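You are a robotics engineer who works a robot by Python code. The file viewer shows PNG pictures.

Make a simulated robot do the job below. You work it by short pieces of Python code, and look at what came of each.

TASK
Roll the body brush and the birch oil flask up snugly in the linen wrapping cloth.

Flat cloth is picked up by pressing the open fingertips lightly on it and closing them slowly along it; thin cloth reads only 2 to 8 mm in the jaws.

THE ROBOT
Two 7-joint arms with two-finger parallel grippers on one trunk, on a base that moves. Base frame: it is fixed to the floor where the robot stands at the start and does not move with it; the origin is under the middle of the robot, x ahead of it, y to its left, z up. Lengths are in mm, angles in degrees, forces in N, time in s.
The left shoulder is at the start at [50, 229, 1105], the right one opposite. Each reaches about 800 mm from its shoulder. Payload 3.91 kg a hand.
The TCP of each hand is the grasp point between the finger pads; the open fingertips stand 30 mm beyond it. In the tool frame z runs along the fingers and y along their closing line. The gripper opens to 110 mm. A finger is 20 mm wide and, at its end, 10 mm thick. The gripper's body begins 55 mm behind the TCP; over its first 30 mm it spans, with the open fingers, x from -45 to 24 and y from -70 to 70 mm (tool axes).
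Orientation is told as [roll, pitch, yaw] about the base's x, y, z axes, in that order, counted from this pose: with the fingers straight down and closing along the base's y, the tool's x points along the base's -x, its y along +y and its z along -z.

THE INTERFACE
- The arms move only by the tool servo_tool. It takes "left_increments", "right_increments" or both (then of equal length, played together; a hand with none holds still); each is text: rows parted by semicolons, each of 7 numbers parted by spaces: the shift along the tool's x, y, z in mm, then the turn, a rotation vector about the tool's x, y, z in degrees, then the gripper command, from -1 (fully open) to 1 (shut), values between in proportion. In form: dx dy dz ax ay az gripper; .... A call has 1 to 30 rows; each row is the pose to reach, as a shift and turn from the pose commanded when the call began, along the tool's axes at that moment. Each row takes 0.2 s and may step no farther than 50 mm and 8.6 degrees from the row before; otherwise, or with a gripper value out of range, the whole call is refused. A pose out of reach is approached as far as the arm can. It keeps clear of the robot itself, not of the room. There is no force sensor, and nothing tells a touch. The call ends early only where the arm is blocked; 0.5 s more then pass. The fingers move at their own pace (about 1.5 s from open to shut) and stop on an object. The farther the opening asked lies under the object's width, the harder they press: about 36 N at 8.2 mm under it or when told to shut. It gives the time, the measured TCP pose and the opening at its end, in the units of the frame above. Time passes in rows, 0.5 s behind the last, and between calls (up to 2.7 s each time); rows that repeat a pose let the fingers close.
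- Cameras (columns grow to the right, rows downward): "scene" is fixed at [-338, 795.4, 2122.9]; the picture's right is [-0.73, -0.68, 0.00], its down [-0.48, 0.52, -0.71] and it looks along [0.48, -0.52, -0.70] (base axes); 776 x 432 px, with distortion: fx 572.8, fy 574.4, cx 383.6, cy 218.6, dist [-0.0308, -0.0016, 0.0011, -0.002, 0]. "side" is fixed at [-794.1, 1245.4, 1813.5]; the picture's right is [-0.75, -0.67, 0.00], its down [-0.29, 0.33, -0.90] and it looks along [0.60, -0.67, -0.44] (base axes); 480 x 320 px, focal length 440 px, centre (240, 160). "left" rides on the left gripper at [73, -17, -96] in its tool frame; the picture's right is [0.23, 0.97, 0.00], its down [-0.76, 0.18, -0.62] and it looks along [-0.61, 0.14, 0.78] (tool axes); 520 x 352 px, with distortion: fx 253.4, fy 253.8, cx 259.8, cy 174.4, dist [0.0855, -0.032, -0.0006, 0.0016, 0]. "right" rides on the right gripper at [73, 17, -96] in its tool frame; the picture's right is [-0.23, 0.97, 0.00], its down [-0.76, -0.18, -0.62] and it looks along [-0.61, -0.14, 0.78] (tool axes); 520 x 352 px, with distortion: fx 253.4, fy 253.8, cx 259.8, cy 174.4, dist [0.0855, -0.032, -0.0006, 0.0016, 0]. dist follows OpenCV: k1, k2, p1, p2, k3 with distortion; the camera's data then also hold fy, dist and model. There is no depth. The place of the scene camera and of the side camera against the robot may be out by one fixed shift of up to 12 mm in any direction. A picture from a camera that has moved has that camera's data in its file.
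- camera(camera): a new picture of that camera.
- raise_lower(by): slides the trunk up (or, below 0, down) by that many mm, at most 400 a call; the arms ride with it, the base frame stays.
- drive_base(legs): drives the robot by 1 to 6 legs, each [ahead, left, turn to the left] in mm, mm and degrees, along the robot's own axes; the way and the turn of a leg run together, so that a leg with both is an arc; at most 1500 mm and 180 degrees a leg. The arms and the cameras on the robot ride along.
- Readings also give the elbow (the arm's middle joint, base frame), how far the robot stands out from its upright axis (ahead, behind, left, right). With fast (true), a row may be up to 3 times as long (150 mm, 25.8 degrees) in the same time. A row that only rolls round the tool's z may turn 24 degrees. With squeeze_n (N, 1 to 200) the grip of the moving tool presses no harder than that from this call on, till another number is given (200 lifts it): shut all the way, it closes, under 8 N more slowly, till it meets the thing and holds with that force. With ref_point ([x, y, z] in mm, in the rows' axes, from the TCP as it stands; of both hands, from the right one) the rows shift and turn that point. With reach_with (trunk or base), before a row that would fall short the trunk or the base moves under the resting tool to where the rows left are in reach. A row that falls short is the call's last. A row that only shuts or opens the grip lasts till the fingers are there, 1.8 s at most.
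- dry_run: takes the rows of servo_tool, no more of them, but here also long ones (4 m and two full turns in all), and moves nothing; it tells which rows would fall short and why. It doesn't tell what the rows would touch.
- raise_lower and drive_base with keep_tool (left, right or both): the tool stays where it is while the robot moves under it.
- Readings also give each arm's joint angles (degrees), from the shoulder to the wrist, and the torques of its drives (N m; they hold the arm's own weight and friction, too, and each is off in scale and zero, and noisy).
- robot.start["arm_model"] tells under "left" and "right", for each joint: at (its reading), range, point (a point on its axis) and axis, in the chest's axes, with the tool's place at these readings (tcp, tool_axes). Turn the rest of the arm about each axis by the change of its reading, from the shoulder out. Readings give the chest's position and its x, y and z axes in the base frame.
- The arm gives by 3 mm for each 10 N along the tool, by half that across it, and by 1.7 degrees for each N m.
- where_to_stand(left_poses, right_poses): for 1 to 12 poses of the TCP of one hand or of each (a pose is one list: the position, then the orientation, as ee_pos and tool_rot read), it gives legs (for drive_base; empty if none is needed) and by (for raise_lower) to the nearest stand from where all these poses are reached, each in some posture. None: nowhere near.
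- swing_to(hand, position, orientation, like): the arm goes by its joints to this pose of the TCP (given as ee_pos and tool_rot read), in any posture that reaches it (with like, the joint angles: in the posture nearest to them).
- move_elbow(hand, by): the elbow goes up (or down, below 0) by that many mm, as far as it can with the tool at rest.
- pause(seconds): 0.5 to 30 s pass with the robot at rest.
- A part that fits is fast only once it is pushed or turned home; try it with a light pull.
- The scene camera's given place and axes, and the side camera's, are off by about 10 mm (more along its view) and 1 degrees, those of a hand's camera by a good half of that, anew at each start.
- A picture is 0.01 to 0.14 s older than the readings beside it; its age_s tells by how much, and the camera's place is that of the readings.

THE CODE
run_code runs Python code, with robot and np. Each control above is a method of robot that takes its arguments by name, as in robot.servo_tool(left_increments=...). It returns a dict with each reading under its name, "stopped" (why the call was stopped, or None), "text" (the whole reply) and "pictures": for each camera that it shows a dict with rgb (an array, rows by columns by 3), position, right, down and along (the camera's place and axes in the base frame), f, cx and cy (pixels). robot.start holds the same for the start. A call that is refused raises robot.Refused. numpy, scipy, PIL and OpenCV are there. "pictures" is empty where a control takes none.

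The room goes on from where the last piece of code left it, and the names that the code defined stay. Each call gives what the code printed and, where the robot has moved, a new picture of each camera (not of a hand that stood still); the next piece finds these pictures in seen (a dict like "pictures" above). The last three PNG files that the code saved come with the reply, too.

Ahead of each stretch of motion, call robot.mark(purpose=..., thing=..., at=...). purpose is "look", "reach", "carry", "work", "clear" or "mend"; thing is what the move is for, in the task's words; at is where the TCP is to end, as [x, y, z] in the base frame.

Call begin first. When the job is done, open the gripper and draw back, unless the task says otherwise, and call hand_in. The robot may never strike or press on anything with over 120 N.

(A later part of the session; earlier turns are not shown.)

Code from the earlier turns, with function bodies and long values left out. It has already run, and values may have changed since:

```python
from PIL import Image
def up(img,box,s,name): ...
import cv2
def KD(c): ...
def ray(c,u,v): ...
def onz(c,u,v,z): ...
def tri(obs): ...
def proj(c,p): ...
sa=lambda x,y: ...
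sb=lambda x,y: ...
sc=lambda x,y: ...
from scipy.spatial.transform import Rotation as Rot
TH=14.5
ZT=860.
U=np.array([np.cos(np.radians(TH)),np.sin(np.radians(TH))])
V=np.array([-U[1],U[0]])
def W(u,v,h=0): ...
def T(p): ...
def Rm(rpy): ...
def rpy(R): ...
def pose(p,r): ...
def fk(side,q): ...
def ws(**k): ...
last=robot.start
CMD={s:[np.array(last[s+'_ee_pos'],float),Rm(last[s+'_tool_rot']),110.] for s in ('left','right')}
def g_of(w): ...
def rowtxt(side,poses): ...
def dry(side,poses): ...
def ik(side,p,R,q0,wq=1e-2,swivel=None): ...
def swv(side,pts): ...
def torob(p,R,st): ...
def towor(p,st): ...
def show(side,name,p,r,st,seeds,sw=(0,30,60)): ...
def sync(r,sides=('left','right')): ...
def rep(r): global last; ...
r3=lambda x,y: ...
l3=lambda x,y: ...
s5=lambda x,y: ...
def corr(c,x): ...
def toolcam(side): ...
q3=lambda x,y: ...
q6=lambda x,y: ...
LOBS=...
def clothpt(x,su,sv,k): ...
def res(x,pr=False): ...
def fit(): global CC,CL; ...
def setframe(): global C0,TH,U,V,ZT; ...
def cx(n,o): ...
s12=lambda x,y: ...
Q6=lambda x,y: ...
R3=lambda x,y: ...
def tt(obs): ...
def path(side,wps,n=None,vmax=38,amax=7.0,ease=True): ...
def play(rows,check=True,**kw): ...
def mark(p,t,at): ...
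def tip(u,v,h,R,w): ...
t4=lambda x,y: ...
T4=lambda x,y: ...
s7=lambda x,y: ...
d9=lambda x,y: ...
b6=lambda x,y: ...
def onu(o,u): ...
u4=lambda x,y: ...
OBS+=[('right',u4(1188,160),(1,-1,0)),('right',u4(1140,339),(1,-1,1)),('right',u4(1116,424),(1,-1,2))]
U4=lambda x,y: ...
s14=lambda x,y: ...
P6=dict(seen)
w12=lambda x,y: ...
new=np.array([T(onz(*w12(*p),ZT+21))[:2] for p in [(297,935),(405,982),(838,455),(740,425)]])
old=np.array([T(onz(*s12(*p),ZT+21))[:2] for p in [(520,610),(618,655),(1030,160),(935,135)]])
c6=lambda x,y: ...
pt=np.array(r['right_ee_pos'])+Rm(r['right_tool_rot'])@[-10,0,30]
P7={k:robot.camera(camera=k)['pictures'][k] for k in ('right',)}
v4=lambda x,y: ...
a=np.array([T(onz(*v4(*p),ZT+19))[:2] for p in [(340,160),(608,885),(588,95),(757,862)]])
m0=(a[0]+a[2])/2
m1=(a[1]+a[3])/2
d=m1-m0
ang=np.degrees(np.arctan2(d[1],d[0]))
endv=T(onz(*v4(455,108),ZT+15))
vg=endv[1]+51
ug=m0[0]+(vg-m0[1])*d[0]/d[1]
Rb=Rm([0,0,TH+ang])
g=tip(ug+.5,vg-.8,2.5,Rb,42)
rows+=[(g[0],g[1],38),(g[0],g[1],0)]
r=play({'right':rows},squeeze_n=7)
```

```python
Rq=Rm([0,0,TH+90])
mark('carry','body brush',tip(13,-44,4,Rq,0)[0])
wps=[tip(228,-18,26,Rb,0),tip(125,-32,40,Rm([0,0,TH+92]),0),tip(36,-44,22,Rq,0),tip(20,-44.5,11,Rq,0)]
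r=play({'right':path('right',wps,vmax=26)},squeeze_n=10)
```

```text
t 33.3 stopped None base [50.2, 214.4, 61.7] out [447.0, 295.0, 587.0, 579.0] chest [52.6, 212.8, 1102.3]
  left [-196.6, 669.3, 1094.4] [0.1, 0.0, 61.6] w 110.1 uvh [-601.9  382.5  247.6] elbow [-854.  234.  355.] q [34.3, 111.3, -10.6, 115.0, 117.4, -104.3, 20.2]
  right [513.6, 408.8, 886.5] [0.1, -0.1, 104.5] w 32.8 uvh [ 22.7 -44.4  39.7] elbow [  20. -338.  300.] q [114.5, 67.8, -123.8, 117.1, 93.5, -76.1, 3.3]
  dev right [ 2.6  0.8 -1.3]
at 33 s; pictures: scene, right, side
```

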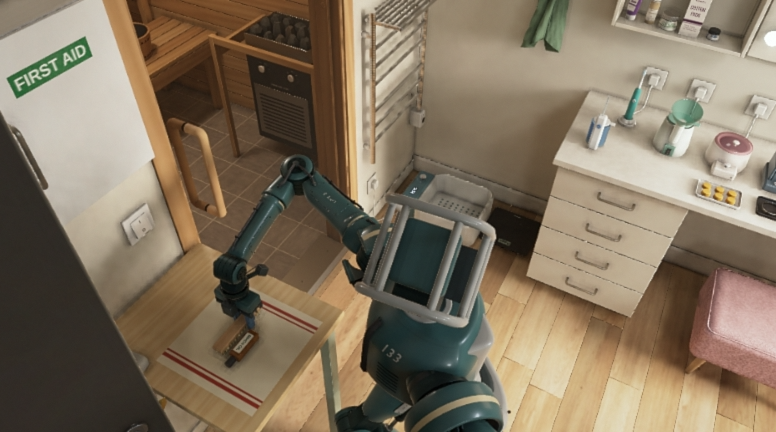

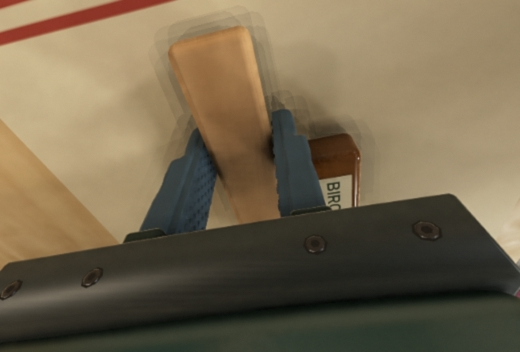

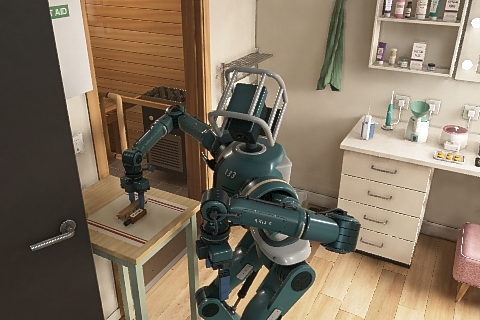

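```python
P8=dict(seen); c=corr(P8['right'],CC['right'])
up(P8['right']['rgb'],(260,100,390,220),9,'a.png')
im=np.array(Image.open('a.png'))
for h,col in ((0,(0,255,0)),(25,(0,255,255))):
    q=proj(c,[W(u,v,h) for u,v in [(-4.3,20),(-4.3,-29.5),(-37.1,-29.5),(-37.1,20)]])
    cv2.polylines(im,[((q+.5-[260,100])*9).astype(np.int32)],False,col,1)
Image.fromarray(im).save('a.png')
```

```text
at 33 s; pictures: a.png
```

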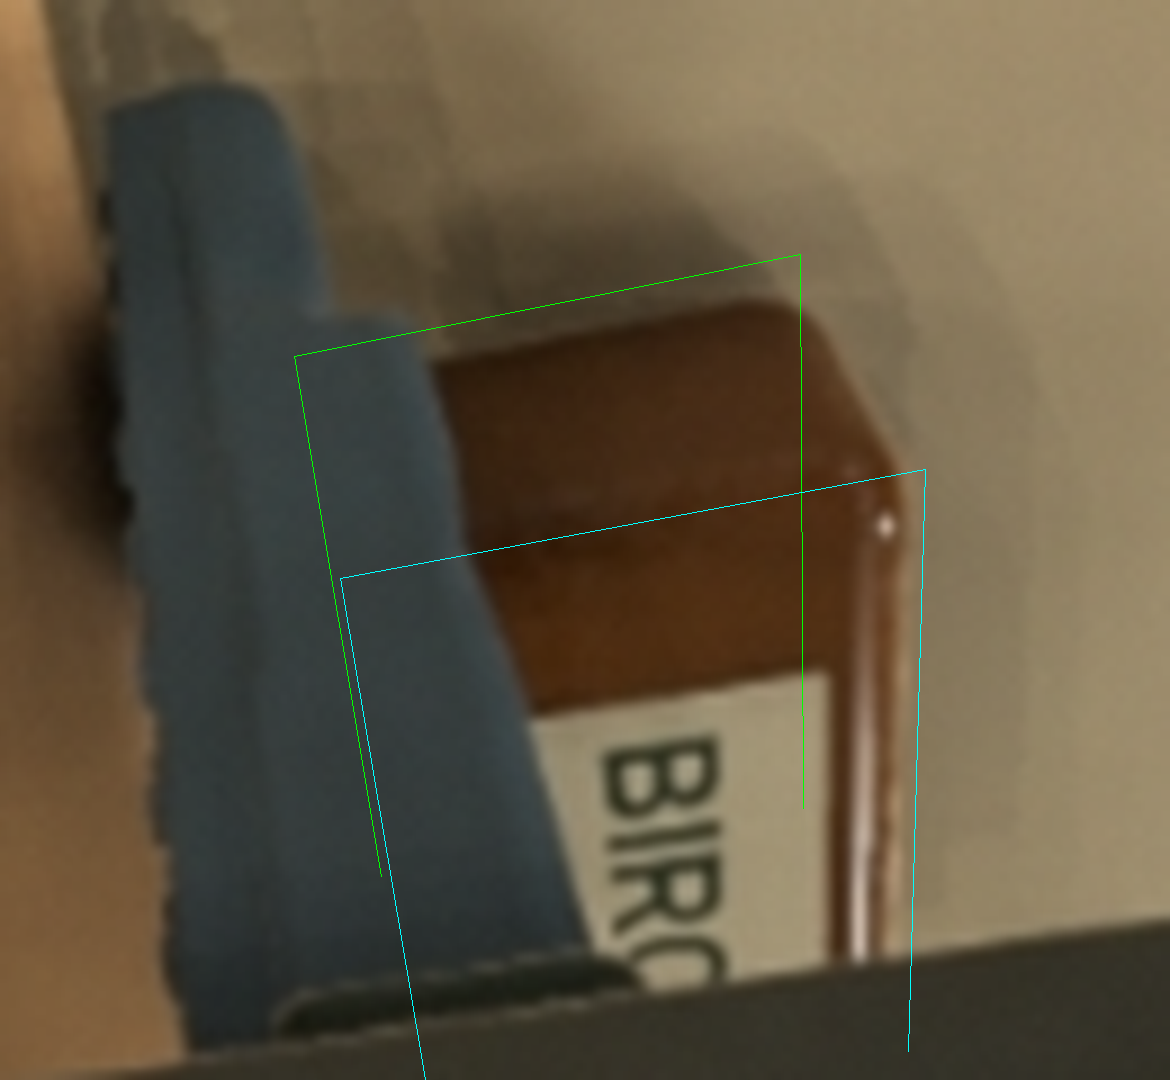

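```python
r=play({'right':path('right',[tip(12.5,-44.5,7,Rq,0),tip(11.3,-44.5,4.3,Rq,0)],n=4)})
up(seen['scene']['rgb'],(300,330,440,432),9,'a.png')
up(seen['side']['rgb'],(170,200,290,320),9,'b.png')
up(seen['scene']['rgb'],(195,300,285,385),12,'c.png')
```

```text
t 34.5 stopped None base [50.2, 214.4, 61.7] out [441.0, 295.0, 587.0, 579.0] chest [52.5, 212.8, 1102.3]
  left [-196.6, 669.3, 1094.3] [0.1, 0.0, 61.6] w 110.1 uvh [-601.9  382.5  247.5] elbow [-854.  234.  355.] q [34.4, 111.3, -10.6, 115.1, 117.4, -104.3, 20.2]
  right [503.0, 407.2, 881.8] [0.1, -0.2, 104.5] w 32.8 uvh [ 12.  -43.3  35. ] elbow [  25. -334.  299.] q [113.7, 67.4, -123.9, 118.8, 92.4, -75.2, 5.6]
  dev right [0.4 1.3 0.7]
at 35 s; pictures: scene, right, side, a.png, b.png, c.png
```

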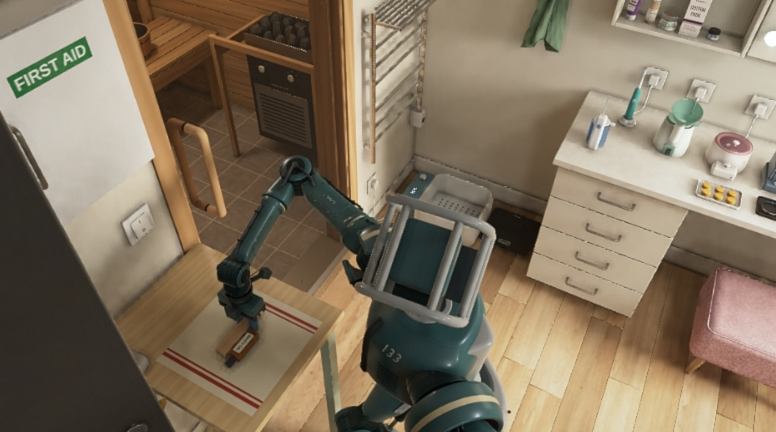

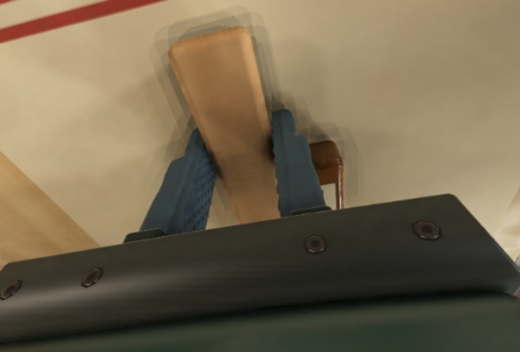

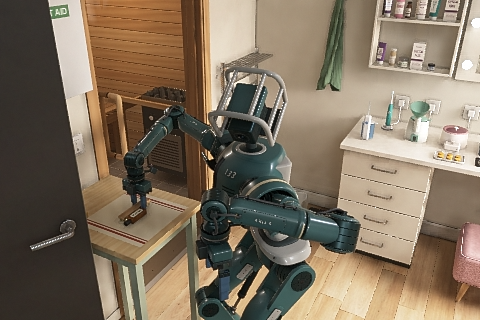

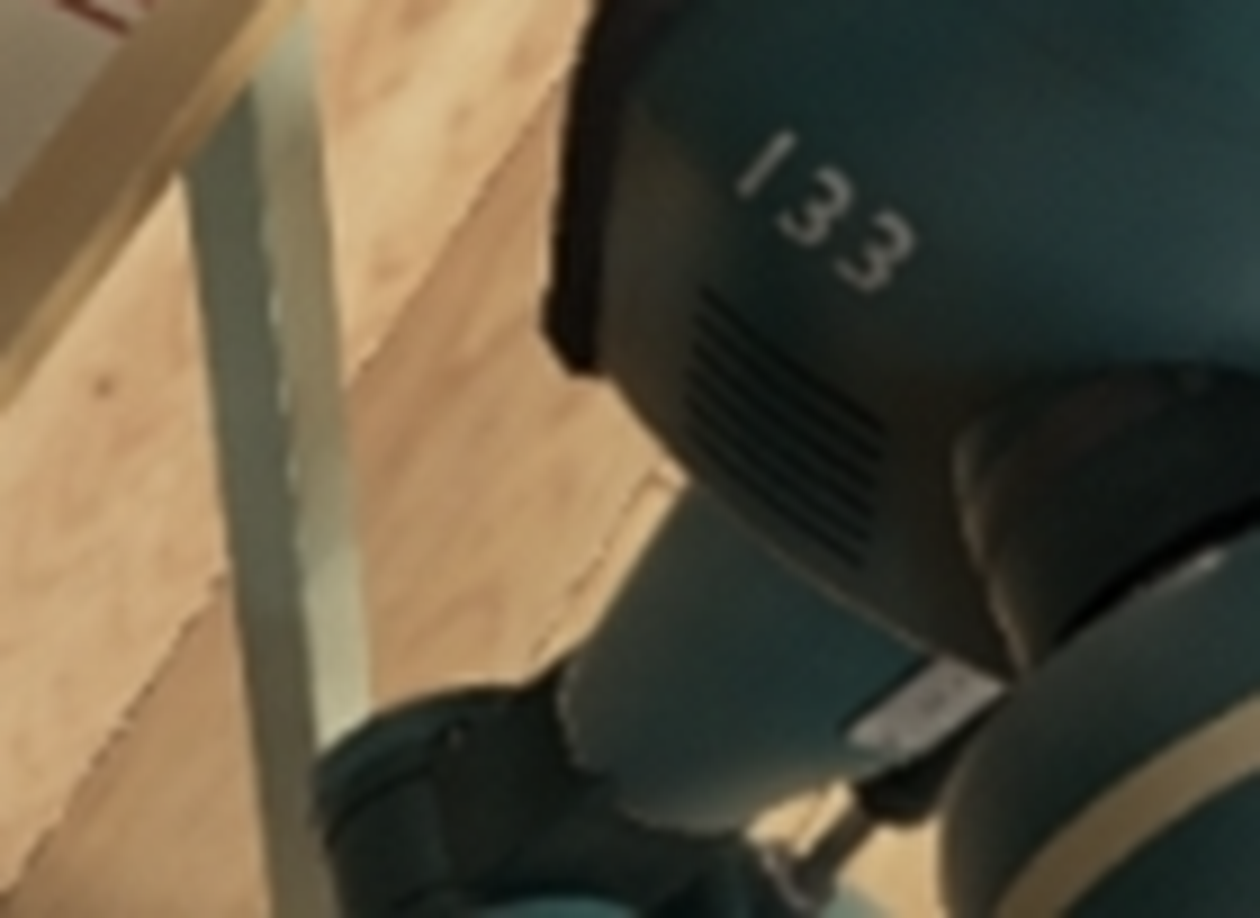

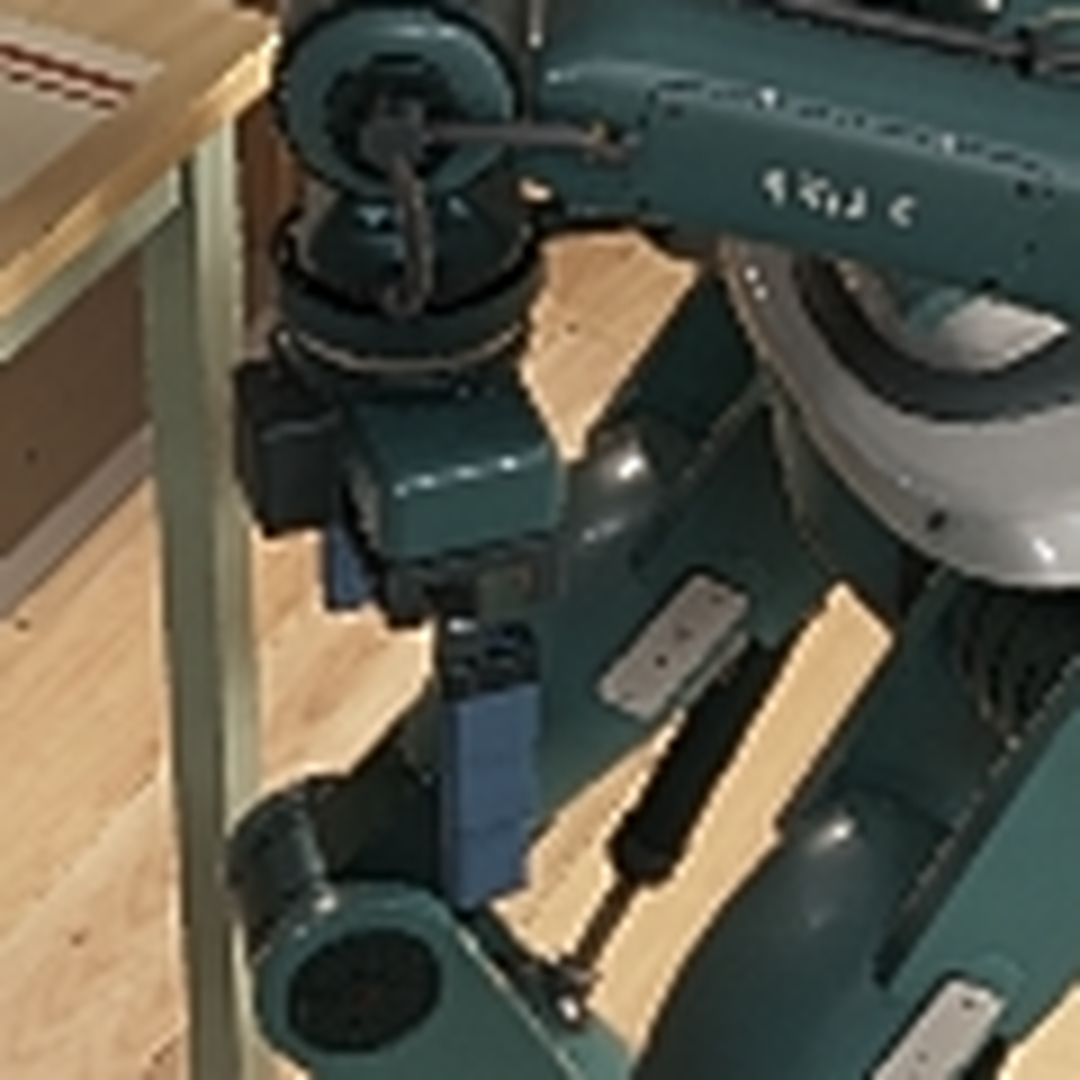

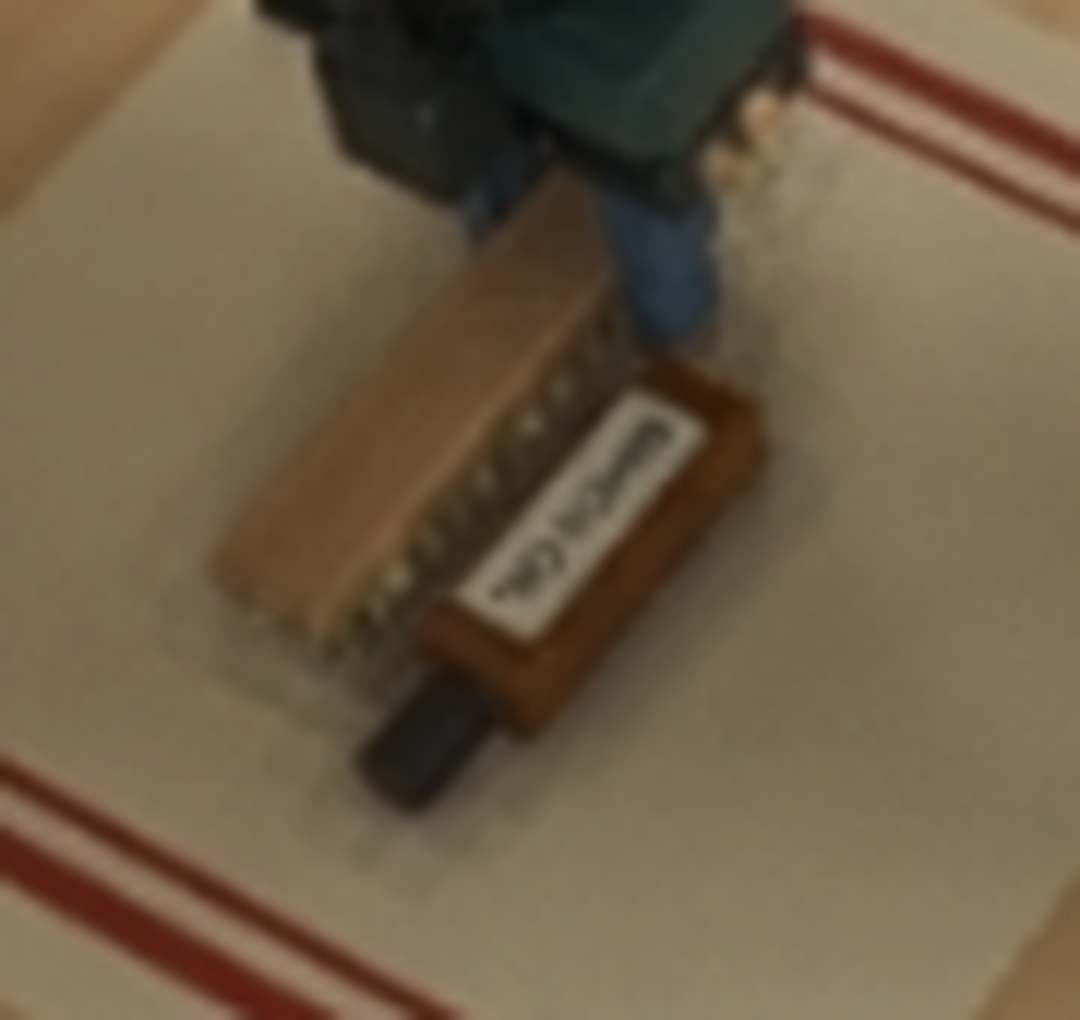

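```python
P9=dict(seen)
up(P9['scene']['rgb'],(195,300,285,385),12,'c.png')
k9=lambda x,y:cx('scene',(P9['scene'],300+x/9-.5,330+y/9-.5))
e9=lambda x,y:cx('side',(P9['side'],170+x/9-.5,200+y/9-.5))
ctr=T(np.array([50.2,214.4,0]))[:2]; print('centre',ctr)
for z in (380,400,420,440):
    a=T(onz(*k9(312,790),z)); b=T(onz(*e9(230,850),z)); print(z,'knee outer front',a,np.linalg.norm(a[:2]-ctr),b,np.linalg.norm(b[:2]-ctr))
print('leg',tt([k9(255,90),e9(195,160)]),[T(onz(*k9(x,y),z))[:2] for x,y,z in [(310,690,400),(370,690,400),(305,600,450),(365,600,450)]])
print('leg start left cam',T(onz(*cx('left',sc(420,12)),0)),T(onz(*cx('left',sc(400,12)),0)))
```

```text
centre [-474.2 -119.1]
380 knee outer front [-177.9 -116.9 -466.8] 296.34130514248875 [-156.6 -151.8 -466.8] 319.29431877431
400 knee outer front [-184.  -109.4 -446.8] 290.4534530754611 [-168.9 -134.3 -446.8] 305.6893922424175
420 knee outer front [-190.  -101.8 -426.8] 284.77101510056923 [-181.2 -116.9 -426.8] 293.00938580700824
440 knee outer front [-196.   -94.3 -406.8] 279.3065288306064 [-193.6  -99.5 -406.8] 281.37936833736745
leg (array([-180.4, -125.4,  -28.6]), [0.5, 0.5]) [array([-163.5, -140.5]), array([-182. , -150.8]), array([-159.8, -148.1]), array([-178. , -158.2])]
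leg start left cam [-153.3 -160.2 -846.8] [-153.7 -198.6 -846.8]
at 35 s; pictures: c.png
```

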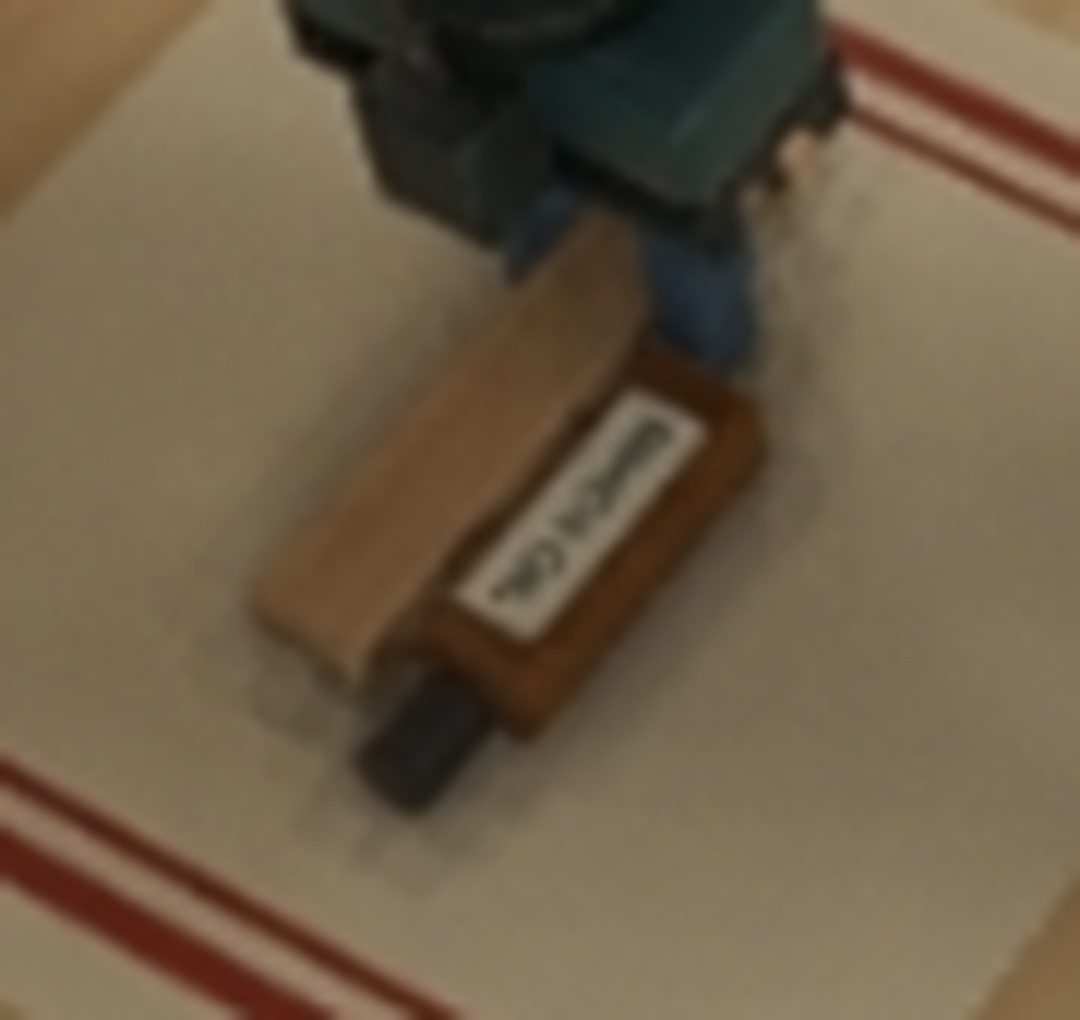

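```python
mark('reach','linen wrapping cloth',tip(-123.5,-72,0,Rq,40)[0])
p0,R_,_=CMD['right']
rows=[(p0,R_,46)]
CMD['right'][2]=46
rows+=path('right',[tip(8,-46,42,Rq,46),tip(-55,-60,62,Rq,42),tip(-123,-73,58,Rq,40)],vmax=30)
r=play({'right':rows})
stc=[50.2,214.4,61.7]; st2=[50.2,214.4,TH+8]
RL=Rm([0,0,TH-90])
pr,Rr=torob(tip(-150,130,85,RL,40)[0],RL,st2)
Z=Rot.from_euler('z',stc[2],degrees=True).as_matrix()
pw=Z@pr+[stc[0],stc[1],0]; Rw=Z@Rr
q0=np.array(last['left_joint angles'])
for sw in (15,25,35):
    q,e=ik('left',pr,Rr,np.array([110,41,-118,128,94,-70,-8.]),swivel=sw); print(sw,q,e)
q,e=ik('left',pr,Rr,np.array([110,41,-118,128,94,-70,-8.]),swivel=25)
for t in np.linspace(0,1,6):
    p_,R_,pts=fk('left',q0+(q-q0)*t); print(T(towor(p_,stc)).round(0),T(towor(pts[3],stc)).round(0))
qL=q; print(pw,rpy(Rw))
```

```text
DRY: right hand would fall short: row 9 (row 9: joint 4 at its end (1 is at the shoulder); short by 5.0 mm and 0.0 degrees; the last pose is in reach with the trunk moved by -50.0 mm; with reach_with the robot looks for a place from which the rows are in reach)
15 [ 120.2   53.8 -114.5  126.5  104.4  -80.3  -30.4] 0.0015050905180245065
25 [ 132.2   49.2 -128.7  126.5  109.3  -71.7  -33.1] 0.0023312516233949996
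35 [ 141.3   43.1 -140.   126.5  115.   -63.3  -36.7] 0.0032490687454585273
[-606.  383.  253.] [-854.  235.  359.]
[-559.  379.  192.] [-850.  266.  293.]
[-481.  352.  157.] [-811.  309.  258.]
[-413.  310.  141.] [-755.  347.  267.]
[-378.  276.  127.] [-700.  364.  317.]
[-382.  279.  115.] [-662.  347.  393.]
[ 41.4 623.2 961.8] [  0.    0.  -36.3]
at 35 s; pictures: scene, side
```

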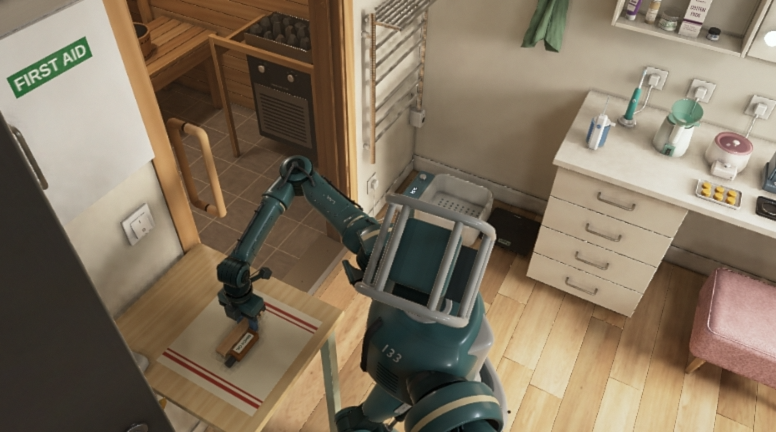

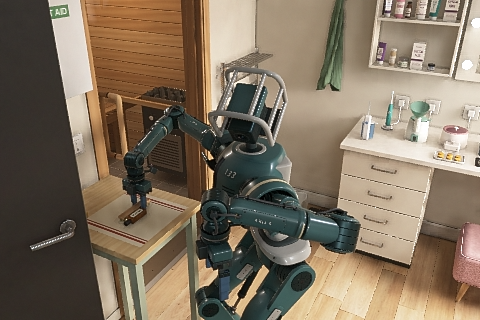

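```python
mark('clear','body brush',tip(-70,-66,62,Rq,40)[0])
p0,R_,_=CMD['right']
rows=[(p0,R_,46)]
rows+=path('right',[tip(8,-46,42,Rq,46),tip(-70,-66,62,Rq,40)],vmax=26)
r=play({'right':rows})
if r is not None:
    mark('reach','linen wrapping cloth',tip(-123.5,72,0,RL,40)[0])
    r=robot.swing_to(hand='left',position=[float(x) for x in pw],orientation=[float(x) for x in rpy(Rw)],like=[float(x) for x in qL]); rep(r); sync(r,('left',))
```

```text
t 36.8 stopped None base [50.2, 214.4, 61.7] out [367.0, 295.0, 588.0, 581.0] chest [52.6, 214.2, 1105.9]
  left [-196.6, 669.4, 1094.2] [0.1, 0.0, 61.6] w 110.1 uvh [-601.9  382.5  247.4] elbow [-851.  233.  361.] q [35.1, 111.1, -11.9, 115.6, 117.0, -103.7, 20.2]
  right [427.8, 363.9, 939.7] [0.0, -0.4, 104.4] w 40.4 uvh [-71.5 -66.8  92.9] elbow [  14. -352.  311.] q [120.5, 70.7, -117.9, 136.6, 97.3, -83.6, 20.2]
  dev right [-1.3 -1.2  0.9]
t 40.7 stopped None base [50.2, 214.4, 61.7] out [427.0, 295.0, 530.0, 580.0] chest [51.6, 212.3, 1105.8]
  left [42.0, 623.2, 961.6] [-0.1, 0.0, -36.5] w 110.1 uvh [-381.9  279.2  114.8] elbow [-661.  354.  381.] q [129.0, 51.4, -124.9, 126.4, 107.7, -74.5, -32.7]
  right [428.2, 364.4, 939.3] [0.1, -0.4, 104.4] w 40.4 uvh [-71.  -66.4  92.5] elbow [  13. -355.  313.] q [122.0, 70.4, -119.3, 136.4, 97.8, -83.2, 19.9]
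at 41 s; pictures: scene, right, left, side
```

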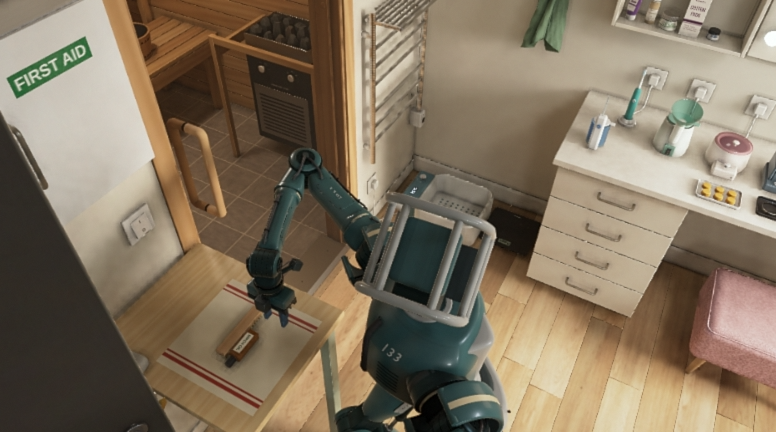

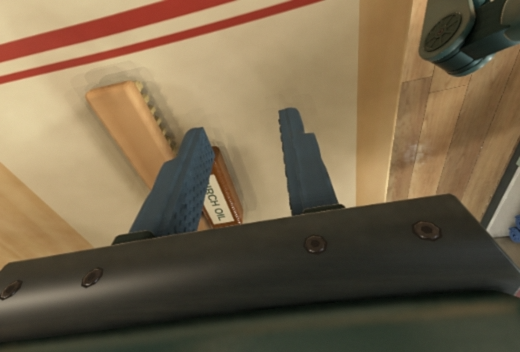

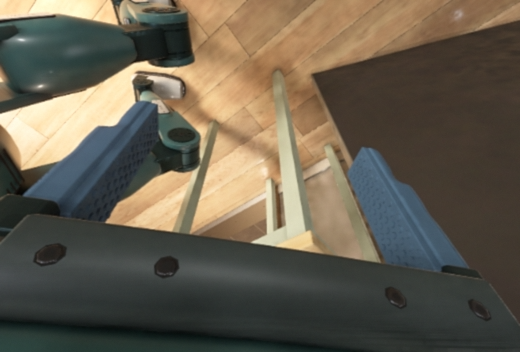

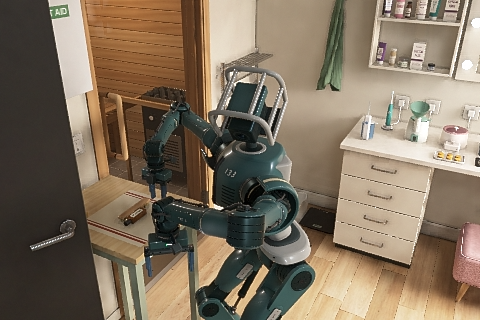

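```python
mark('reach','linen wrapping cloth',tip(-123.5,72,0,RL,40)[0])
r=robot.drive_base(legs=[[0,0,-38.5]],keep_tool='right'); rep(r); sync(r)
```

```text
t 46.6 stopped None base [52.2, 211.9, 22.9] out [464.0, 295.0, 530.0, 351.0] chest [52.2, 213.2, 1104.6]
  left [299.2, 539.9, 961.1] [0.0, -0.1, -74.8] w 110.1 uvh [-153.   135.3  114.3] elbow [-328.  368.  377.] q [129.0, 51.4, -124.9, 126.4, 107.7, -74.5, -32.7]
  right [427.5, 364.2, 939.4] [0.0, 0.1, 104.1] w 40.4 uvh [-71.7 -66.5  92.6] elbow [ -91. -357.  348.] q [108.4, 15.4, -106.3, 100.9, 105.8, -76.2, -0.1]
at 47 s; pictures: scene, left, side
```

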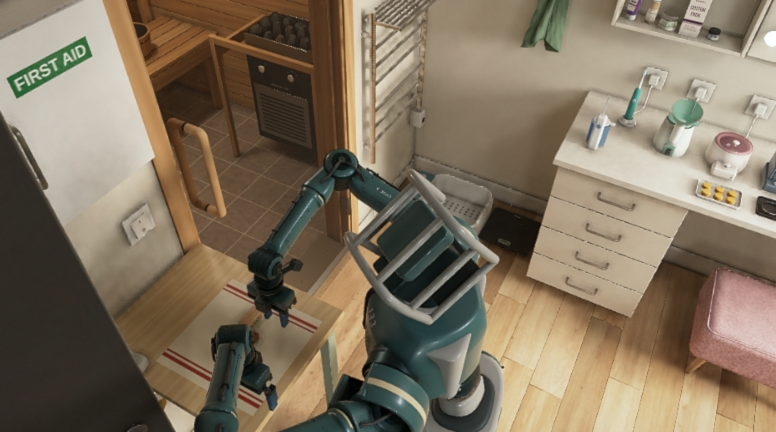

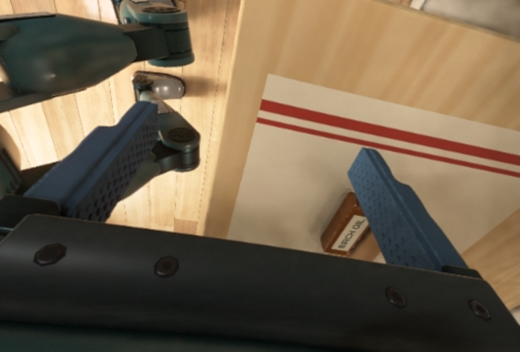

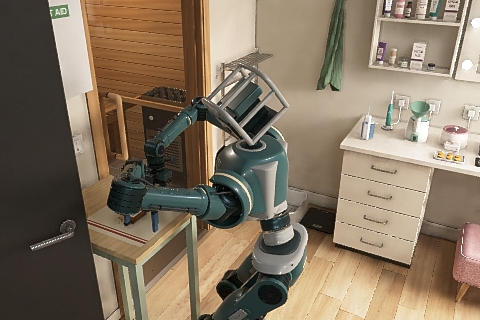

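```python
P10=dict(seen); P10['right']=robot.camera(camera='right')['pictures']['right']
up(P10['left']['rgb'],(200,40,420,260),6,'a.png')
RR=Rm([0,0,TH+90])
def both(u,h,w,tilt=0,vl=72,vr=-72):
    # tilt>0: the wrist leans away from the robot (+u)
    Tl=Rot.from_rotvec(np.r_[V,0]*np.radians(tilt)).as_matrix()
    return {'left':tip(u,vl,h,Tl@RL,w),'right':tip(u,vr,h,Tl@RR,w)}
print('tilt check: tool z u-comp',both(0,0,0,20)['left'][1][:2,2]@U)
seq=[both(-123,20,40),both(-123,-2,40),both(-104,-2,0),both(-60,65,0),both(10,35,0,20),both(40,10,30,20),both(60,50,40),both(124,20,40),both(124,-2,40),both(104,-2,0),both(60,65,0),both(-20,35,0,-20),both(-55,10,30,-30),both(-100,100,30)]
d=robot.dry_run(left_increments=rowtxt('left',[s['left'] for s in seq]),right_increments=rowtxt('right',[s['right'] for s in seq])); print(d['text'])
for k,p in (('left',(-149.5,149.5)),('left',(-149.5,124.4)),('left',(-149.5,110))): print(proj(corr(P10[k],CC[k]),W(*p,0))[0])
```

```text
tilt check: tool z u-comp -0.3420201433256687
every row is in reach
[270.4  70.2]
[262.4 101. ]
[258.3 116.5]
at 47 s; pictures: scene, side, a.png
```

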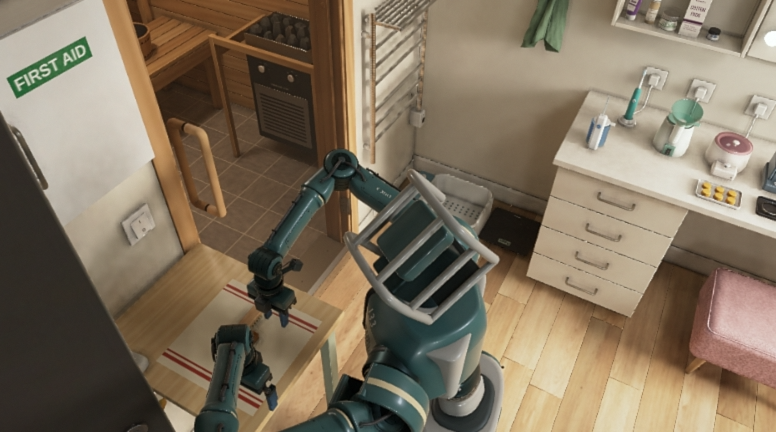

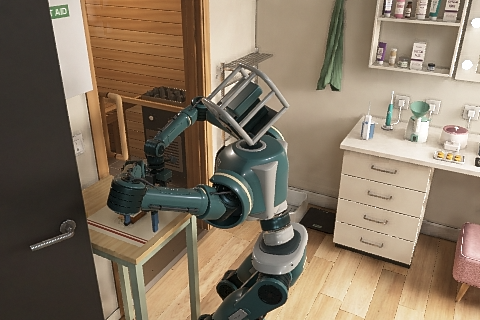

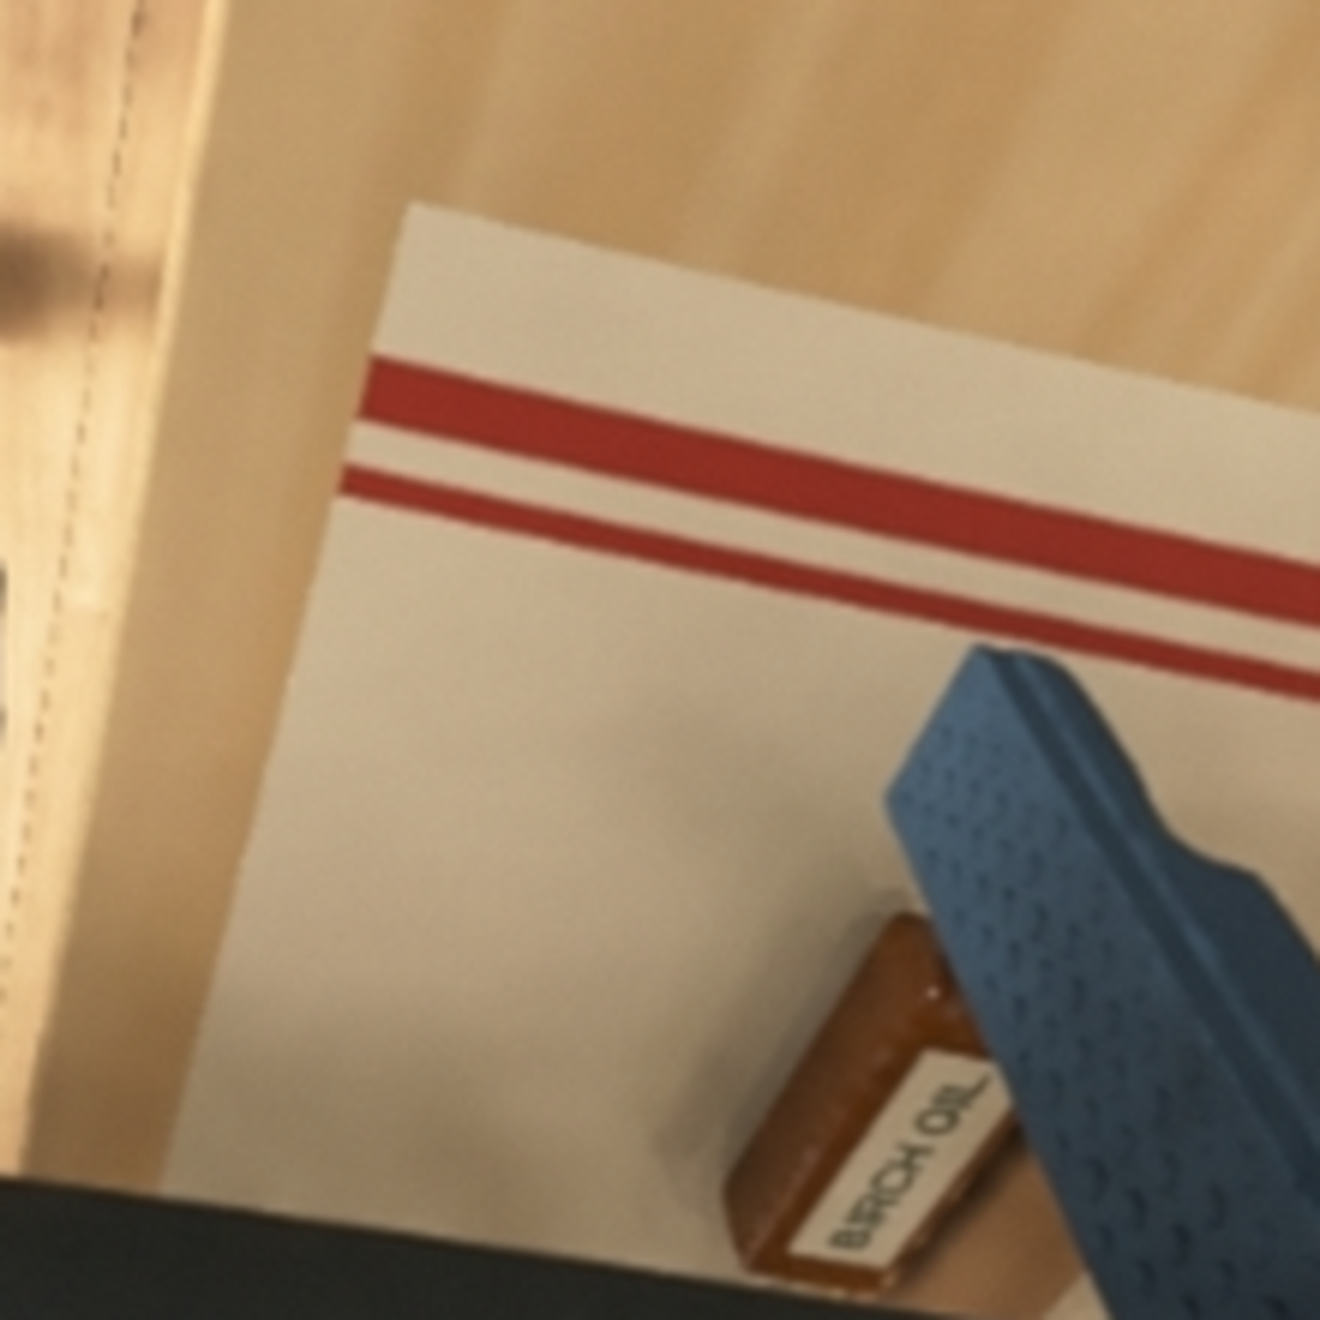

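```python
l6=lambda x,y:(P10['left'],200+x/6-.5,40+y/6-.5)
OBS+=[('left',l6(411,201),(-1,1,0)),('left',l6(365,386),(-1,1,1)),('left',l6(343,479),(-1,1,2))]
LOBS+=[('left',l6(1318,596),(1,1)),('left',l6(1318,688),(1,2))]
s=fit(); setframe(); RL=Rm([0,0,TH-90]); RR=Rm([0,0,TH+90])
print('edge L',[T(onz(*cx('left',l6(*p)),ZT))[:2] for p in [(411,201),(290,690),(160,1190)]],'table edge',T(onz(*cx('left',l6(100,650)),ZT-1.5)))
def path2(wps,n=None,**k):
    a={s:path(s,[w[s] for w in wps],n=n,**k) for s in('left','right')}
    n=max(len(x) for x in a.values())
    return {s:path(s,[w[s] for w in wps],n=n,**k) for s in('left','right')}
CMD['left'][2]=110; CMD['right'][2]=40
mark('reach','linen wrapping cloth',both(-123.5,0,40)['left'][0])
r=play(path2([both(-123.5,10,40)],n=9),squeeze_n=20)
```

```text
cloth [480.6 445.1  14.4 299.8 299.  847.6  25.2  39.6] sd [0.2 0.2 0.  0.4 0.4 0.5 0.2 0.2] cost 44.28466741300072
{'scene': array([ 1.1,  0.2,  8.6, -0.7,  0.1, -0.5]), 'side': array([-4.3,  4.7, -4.6, -0.2,  0. ,  0. ]), 'left': array([ 0.6, -2.5,  4.3,  0. , -0.5, -0.3]), 'right': array([ 8.2,  2. ,  3.2, -0.2,  0.3, -0.1])}
edge L [array([-150.2,  149.3]), array([-149.7,   70.9]), array([-149.8,  -62.8])] table edge [-180.8   69.9   -1.5]
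t 48.9 stopped None base [52.2, 211.9, 22.9] out [433.0, 295.0, 462.0, 349.0] chest [52.2, 213.2, 1104.9]
  left [342.7, 484.2, 888.8] [-0.1, 0.2, -75.8] w 61.5 uvh [-123.8   72.1   41.2] elbow [-244.  312.  362.] q [116.2, 34.6, -125.2, 120.2, 100.1, -63.3, -22.2]
  right [380.2, 345.3, 888.9] [0.0, 0.1, 104.1] w 40.4 uvh [-122.   -71.7   41.3] elbow [ -84. -353.  328.] q [105.0, 14.7, -109.9, 111.2, 98.5, -70.3, 11.4]
  dev left [-0.3  0.   1.2]
  dev right [1.4 0.6 1.3]
at 49 s; pictures: scene, right, left, side
```

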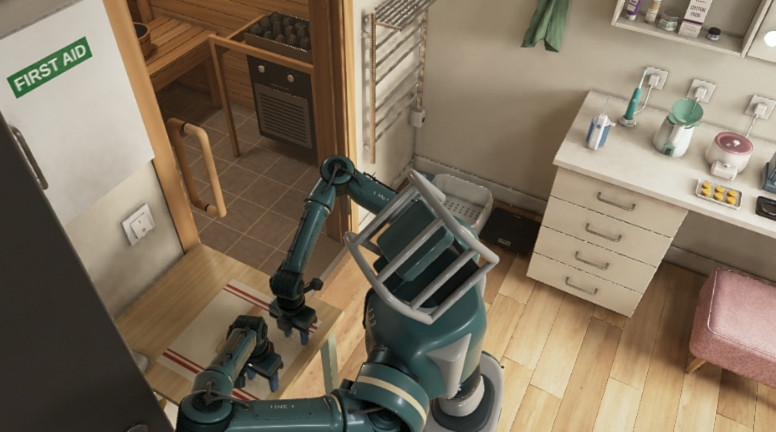

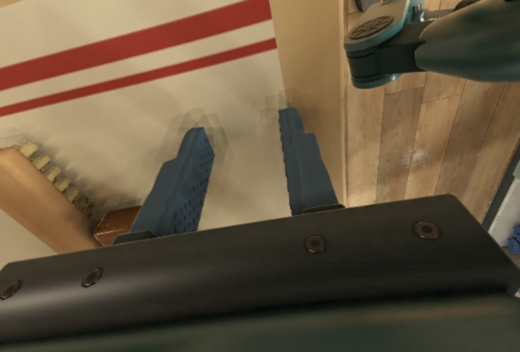

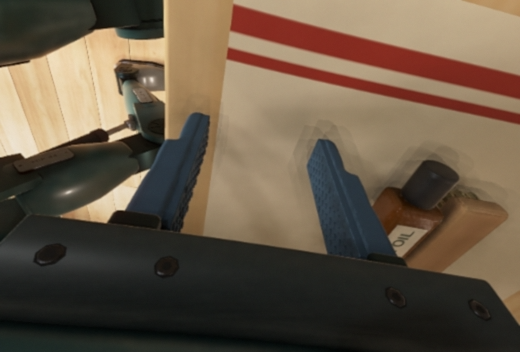

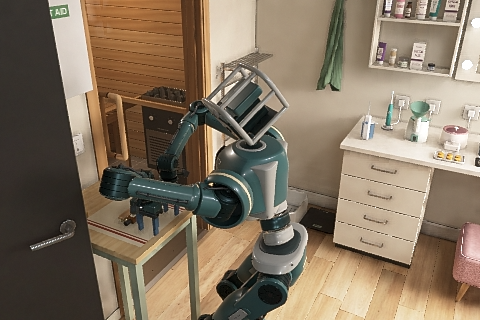

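```python
a=robot.camera(camera='left'); b=robot.camera(camera='right')
print(a['text']); P11={'left':a['pictures']['left'],'right':b['pictures']['right']}
def side2(P_,name='a.png',box=(60,0,460,240),s=2):
    ims=[Image.fromarray(np.asarray(P_[k]['rgb']).astype(np.uint8)).crop(box) for k in('left','right')]
    ims=[i.resize((i.width*s,i.height*s),Image.LANCZOS) for i in ims]
    o=Image.new('RGB',(ims[0].width*2,ims[0].height)); o.paste(ims[0],(0,0)); o.paste(ims[1],(ims[0].width,0)); o.save(name)
side2(P11)
```

```text
taken
at 50 s; pictures: a.png
```

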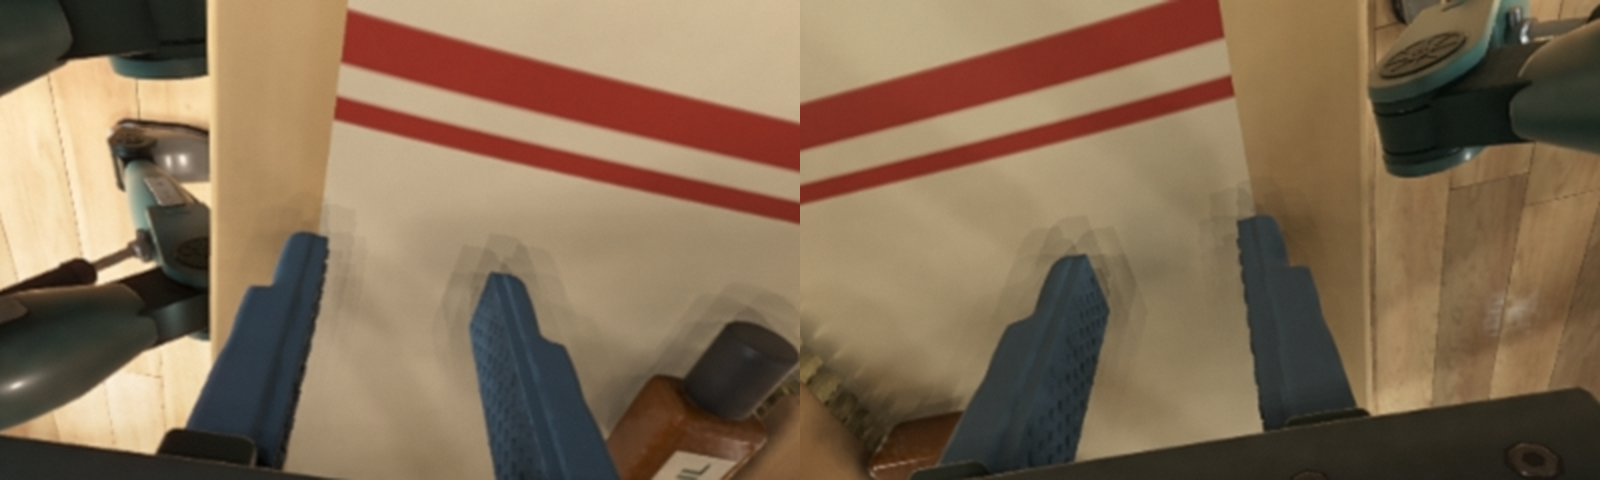

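```python
print([T(onz(*cx('left',(P11['left'],60+x/2-.5,y/2-.5)),ZT))[:2] for x,y in [(347,10),(322,215)]],[T(onz(*cx('right',(P11['right'],60+(x-800)/2-.5,y/2-.5)),ZT))[:2] for x,y in [(1220,10),(1251,205)]])
mark('work','linen wrapping cloth',both(-104,-2,0)['left'][0])
r=play(path2([both(-123.5,-3,40)],n=4))
print(r['left_joint torques'],r['right_joint torques'])
```

```text
[array([-149.3,  128.9]), array([-148.9,   82.6])] [array([-148. , -123.8]), array([-147.5,  -79.2])]
t 51.1 stopped None base [52.3, 211.8, 22.9] out [433.0, 295.0, 461.0, 348.0] chest [50.6, 211.6, 1105.7]
  left [343.8, 482.0, 881.3] [0.1, -0.2, -75.8] w 39.4 uvh [-123.3   69.7   33.7] elbow [-239.  310.  358.] q [114.8, 34.5, -125.5, 119.9, 98.8, -62.3, -21.9]
  right [379.2, 344.1, 880.6] [-0.1, -0.1, 104.1] w 40.2 uvh [-123.3  -72.7   33. ] elbow [ -88. -352.  327.] q [104.0, 14.5, -110.5, 111.0, 97.2, -69.6, 11.7]
  dev left [ 0.8 -2.2  6.7]
  dev right [ 0.4 -0.6  6. ]
[5.52, -1.36, 0.64, 0.15, 0.18, -0.11, 0.0] [7.39, -1.94, 1.94, 1.11, -0.16, 0.63, -0.14]
at 51 s; pictures: scene, right, left, side
```

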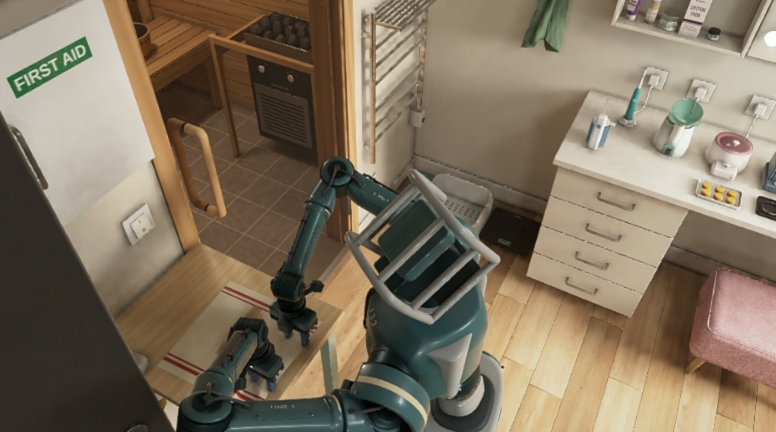

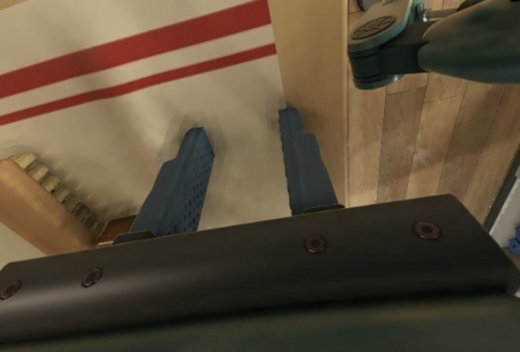

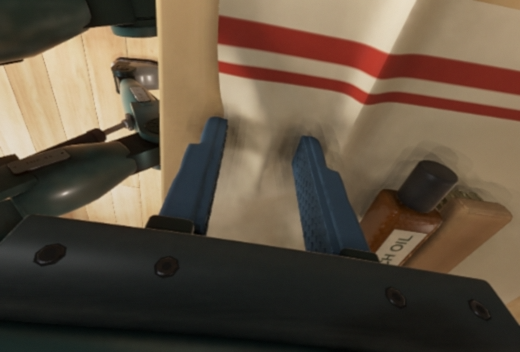

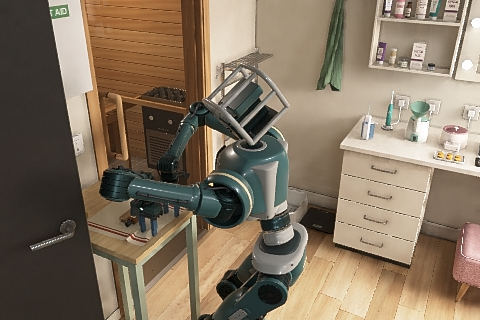

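```python
P12={k:robot.camera(camera=k)['pictures'][k] for k in('left','right','scene','side')}
side2(P12)
up(P12['side']['rgb'],(85,185,205,260),11,'b.png')
up(P12['scene']['rgb'],(150,270,340,425),7,'c.png')
```

```text
at 51 s; pictures: a.png, b.png, c.png
```

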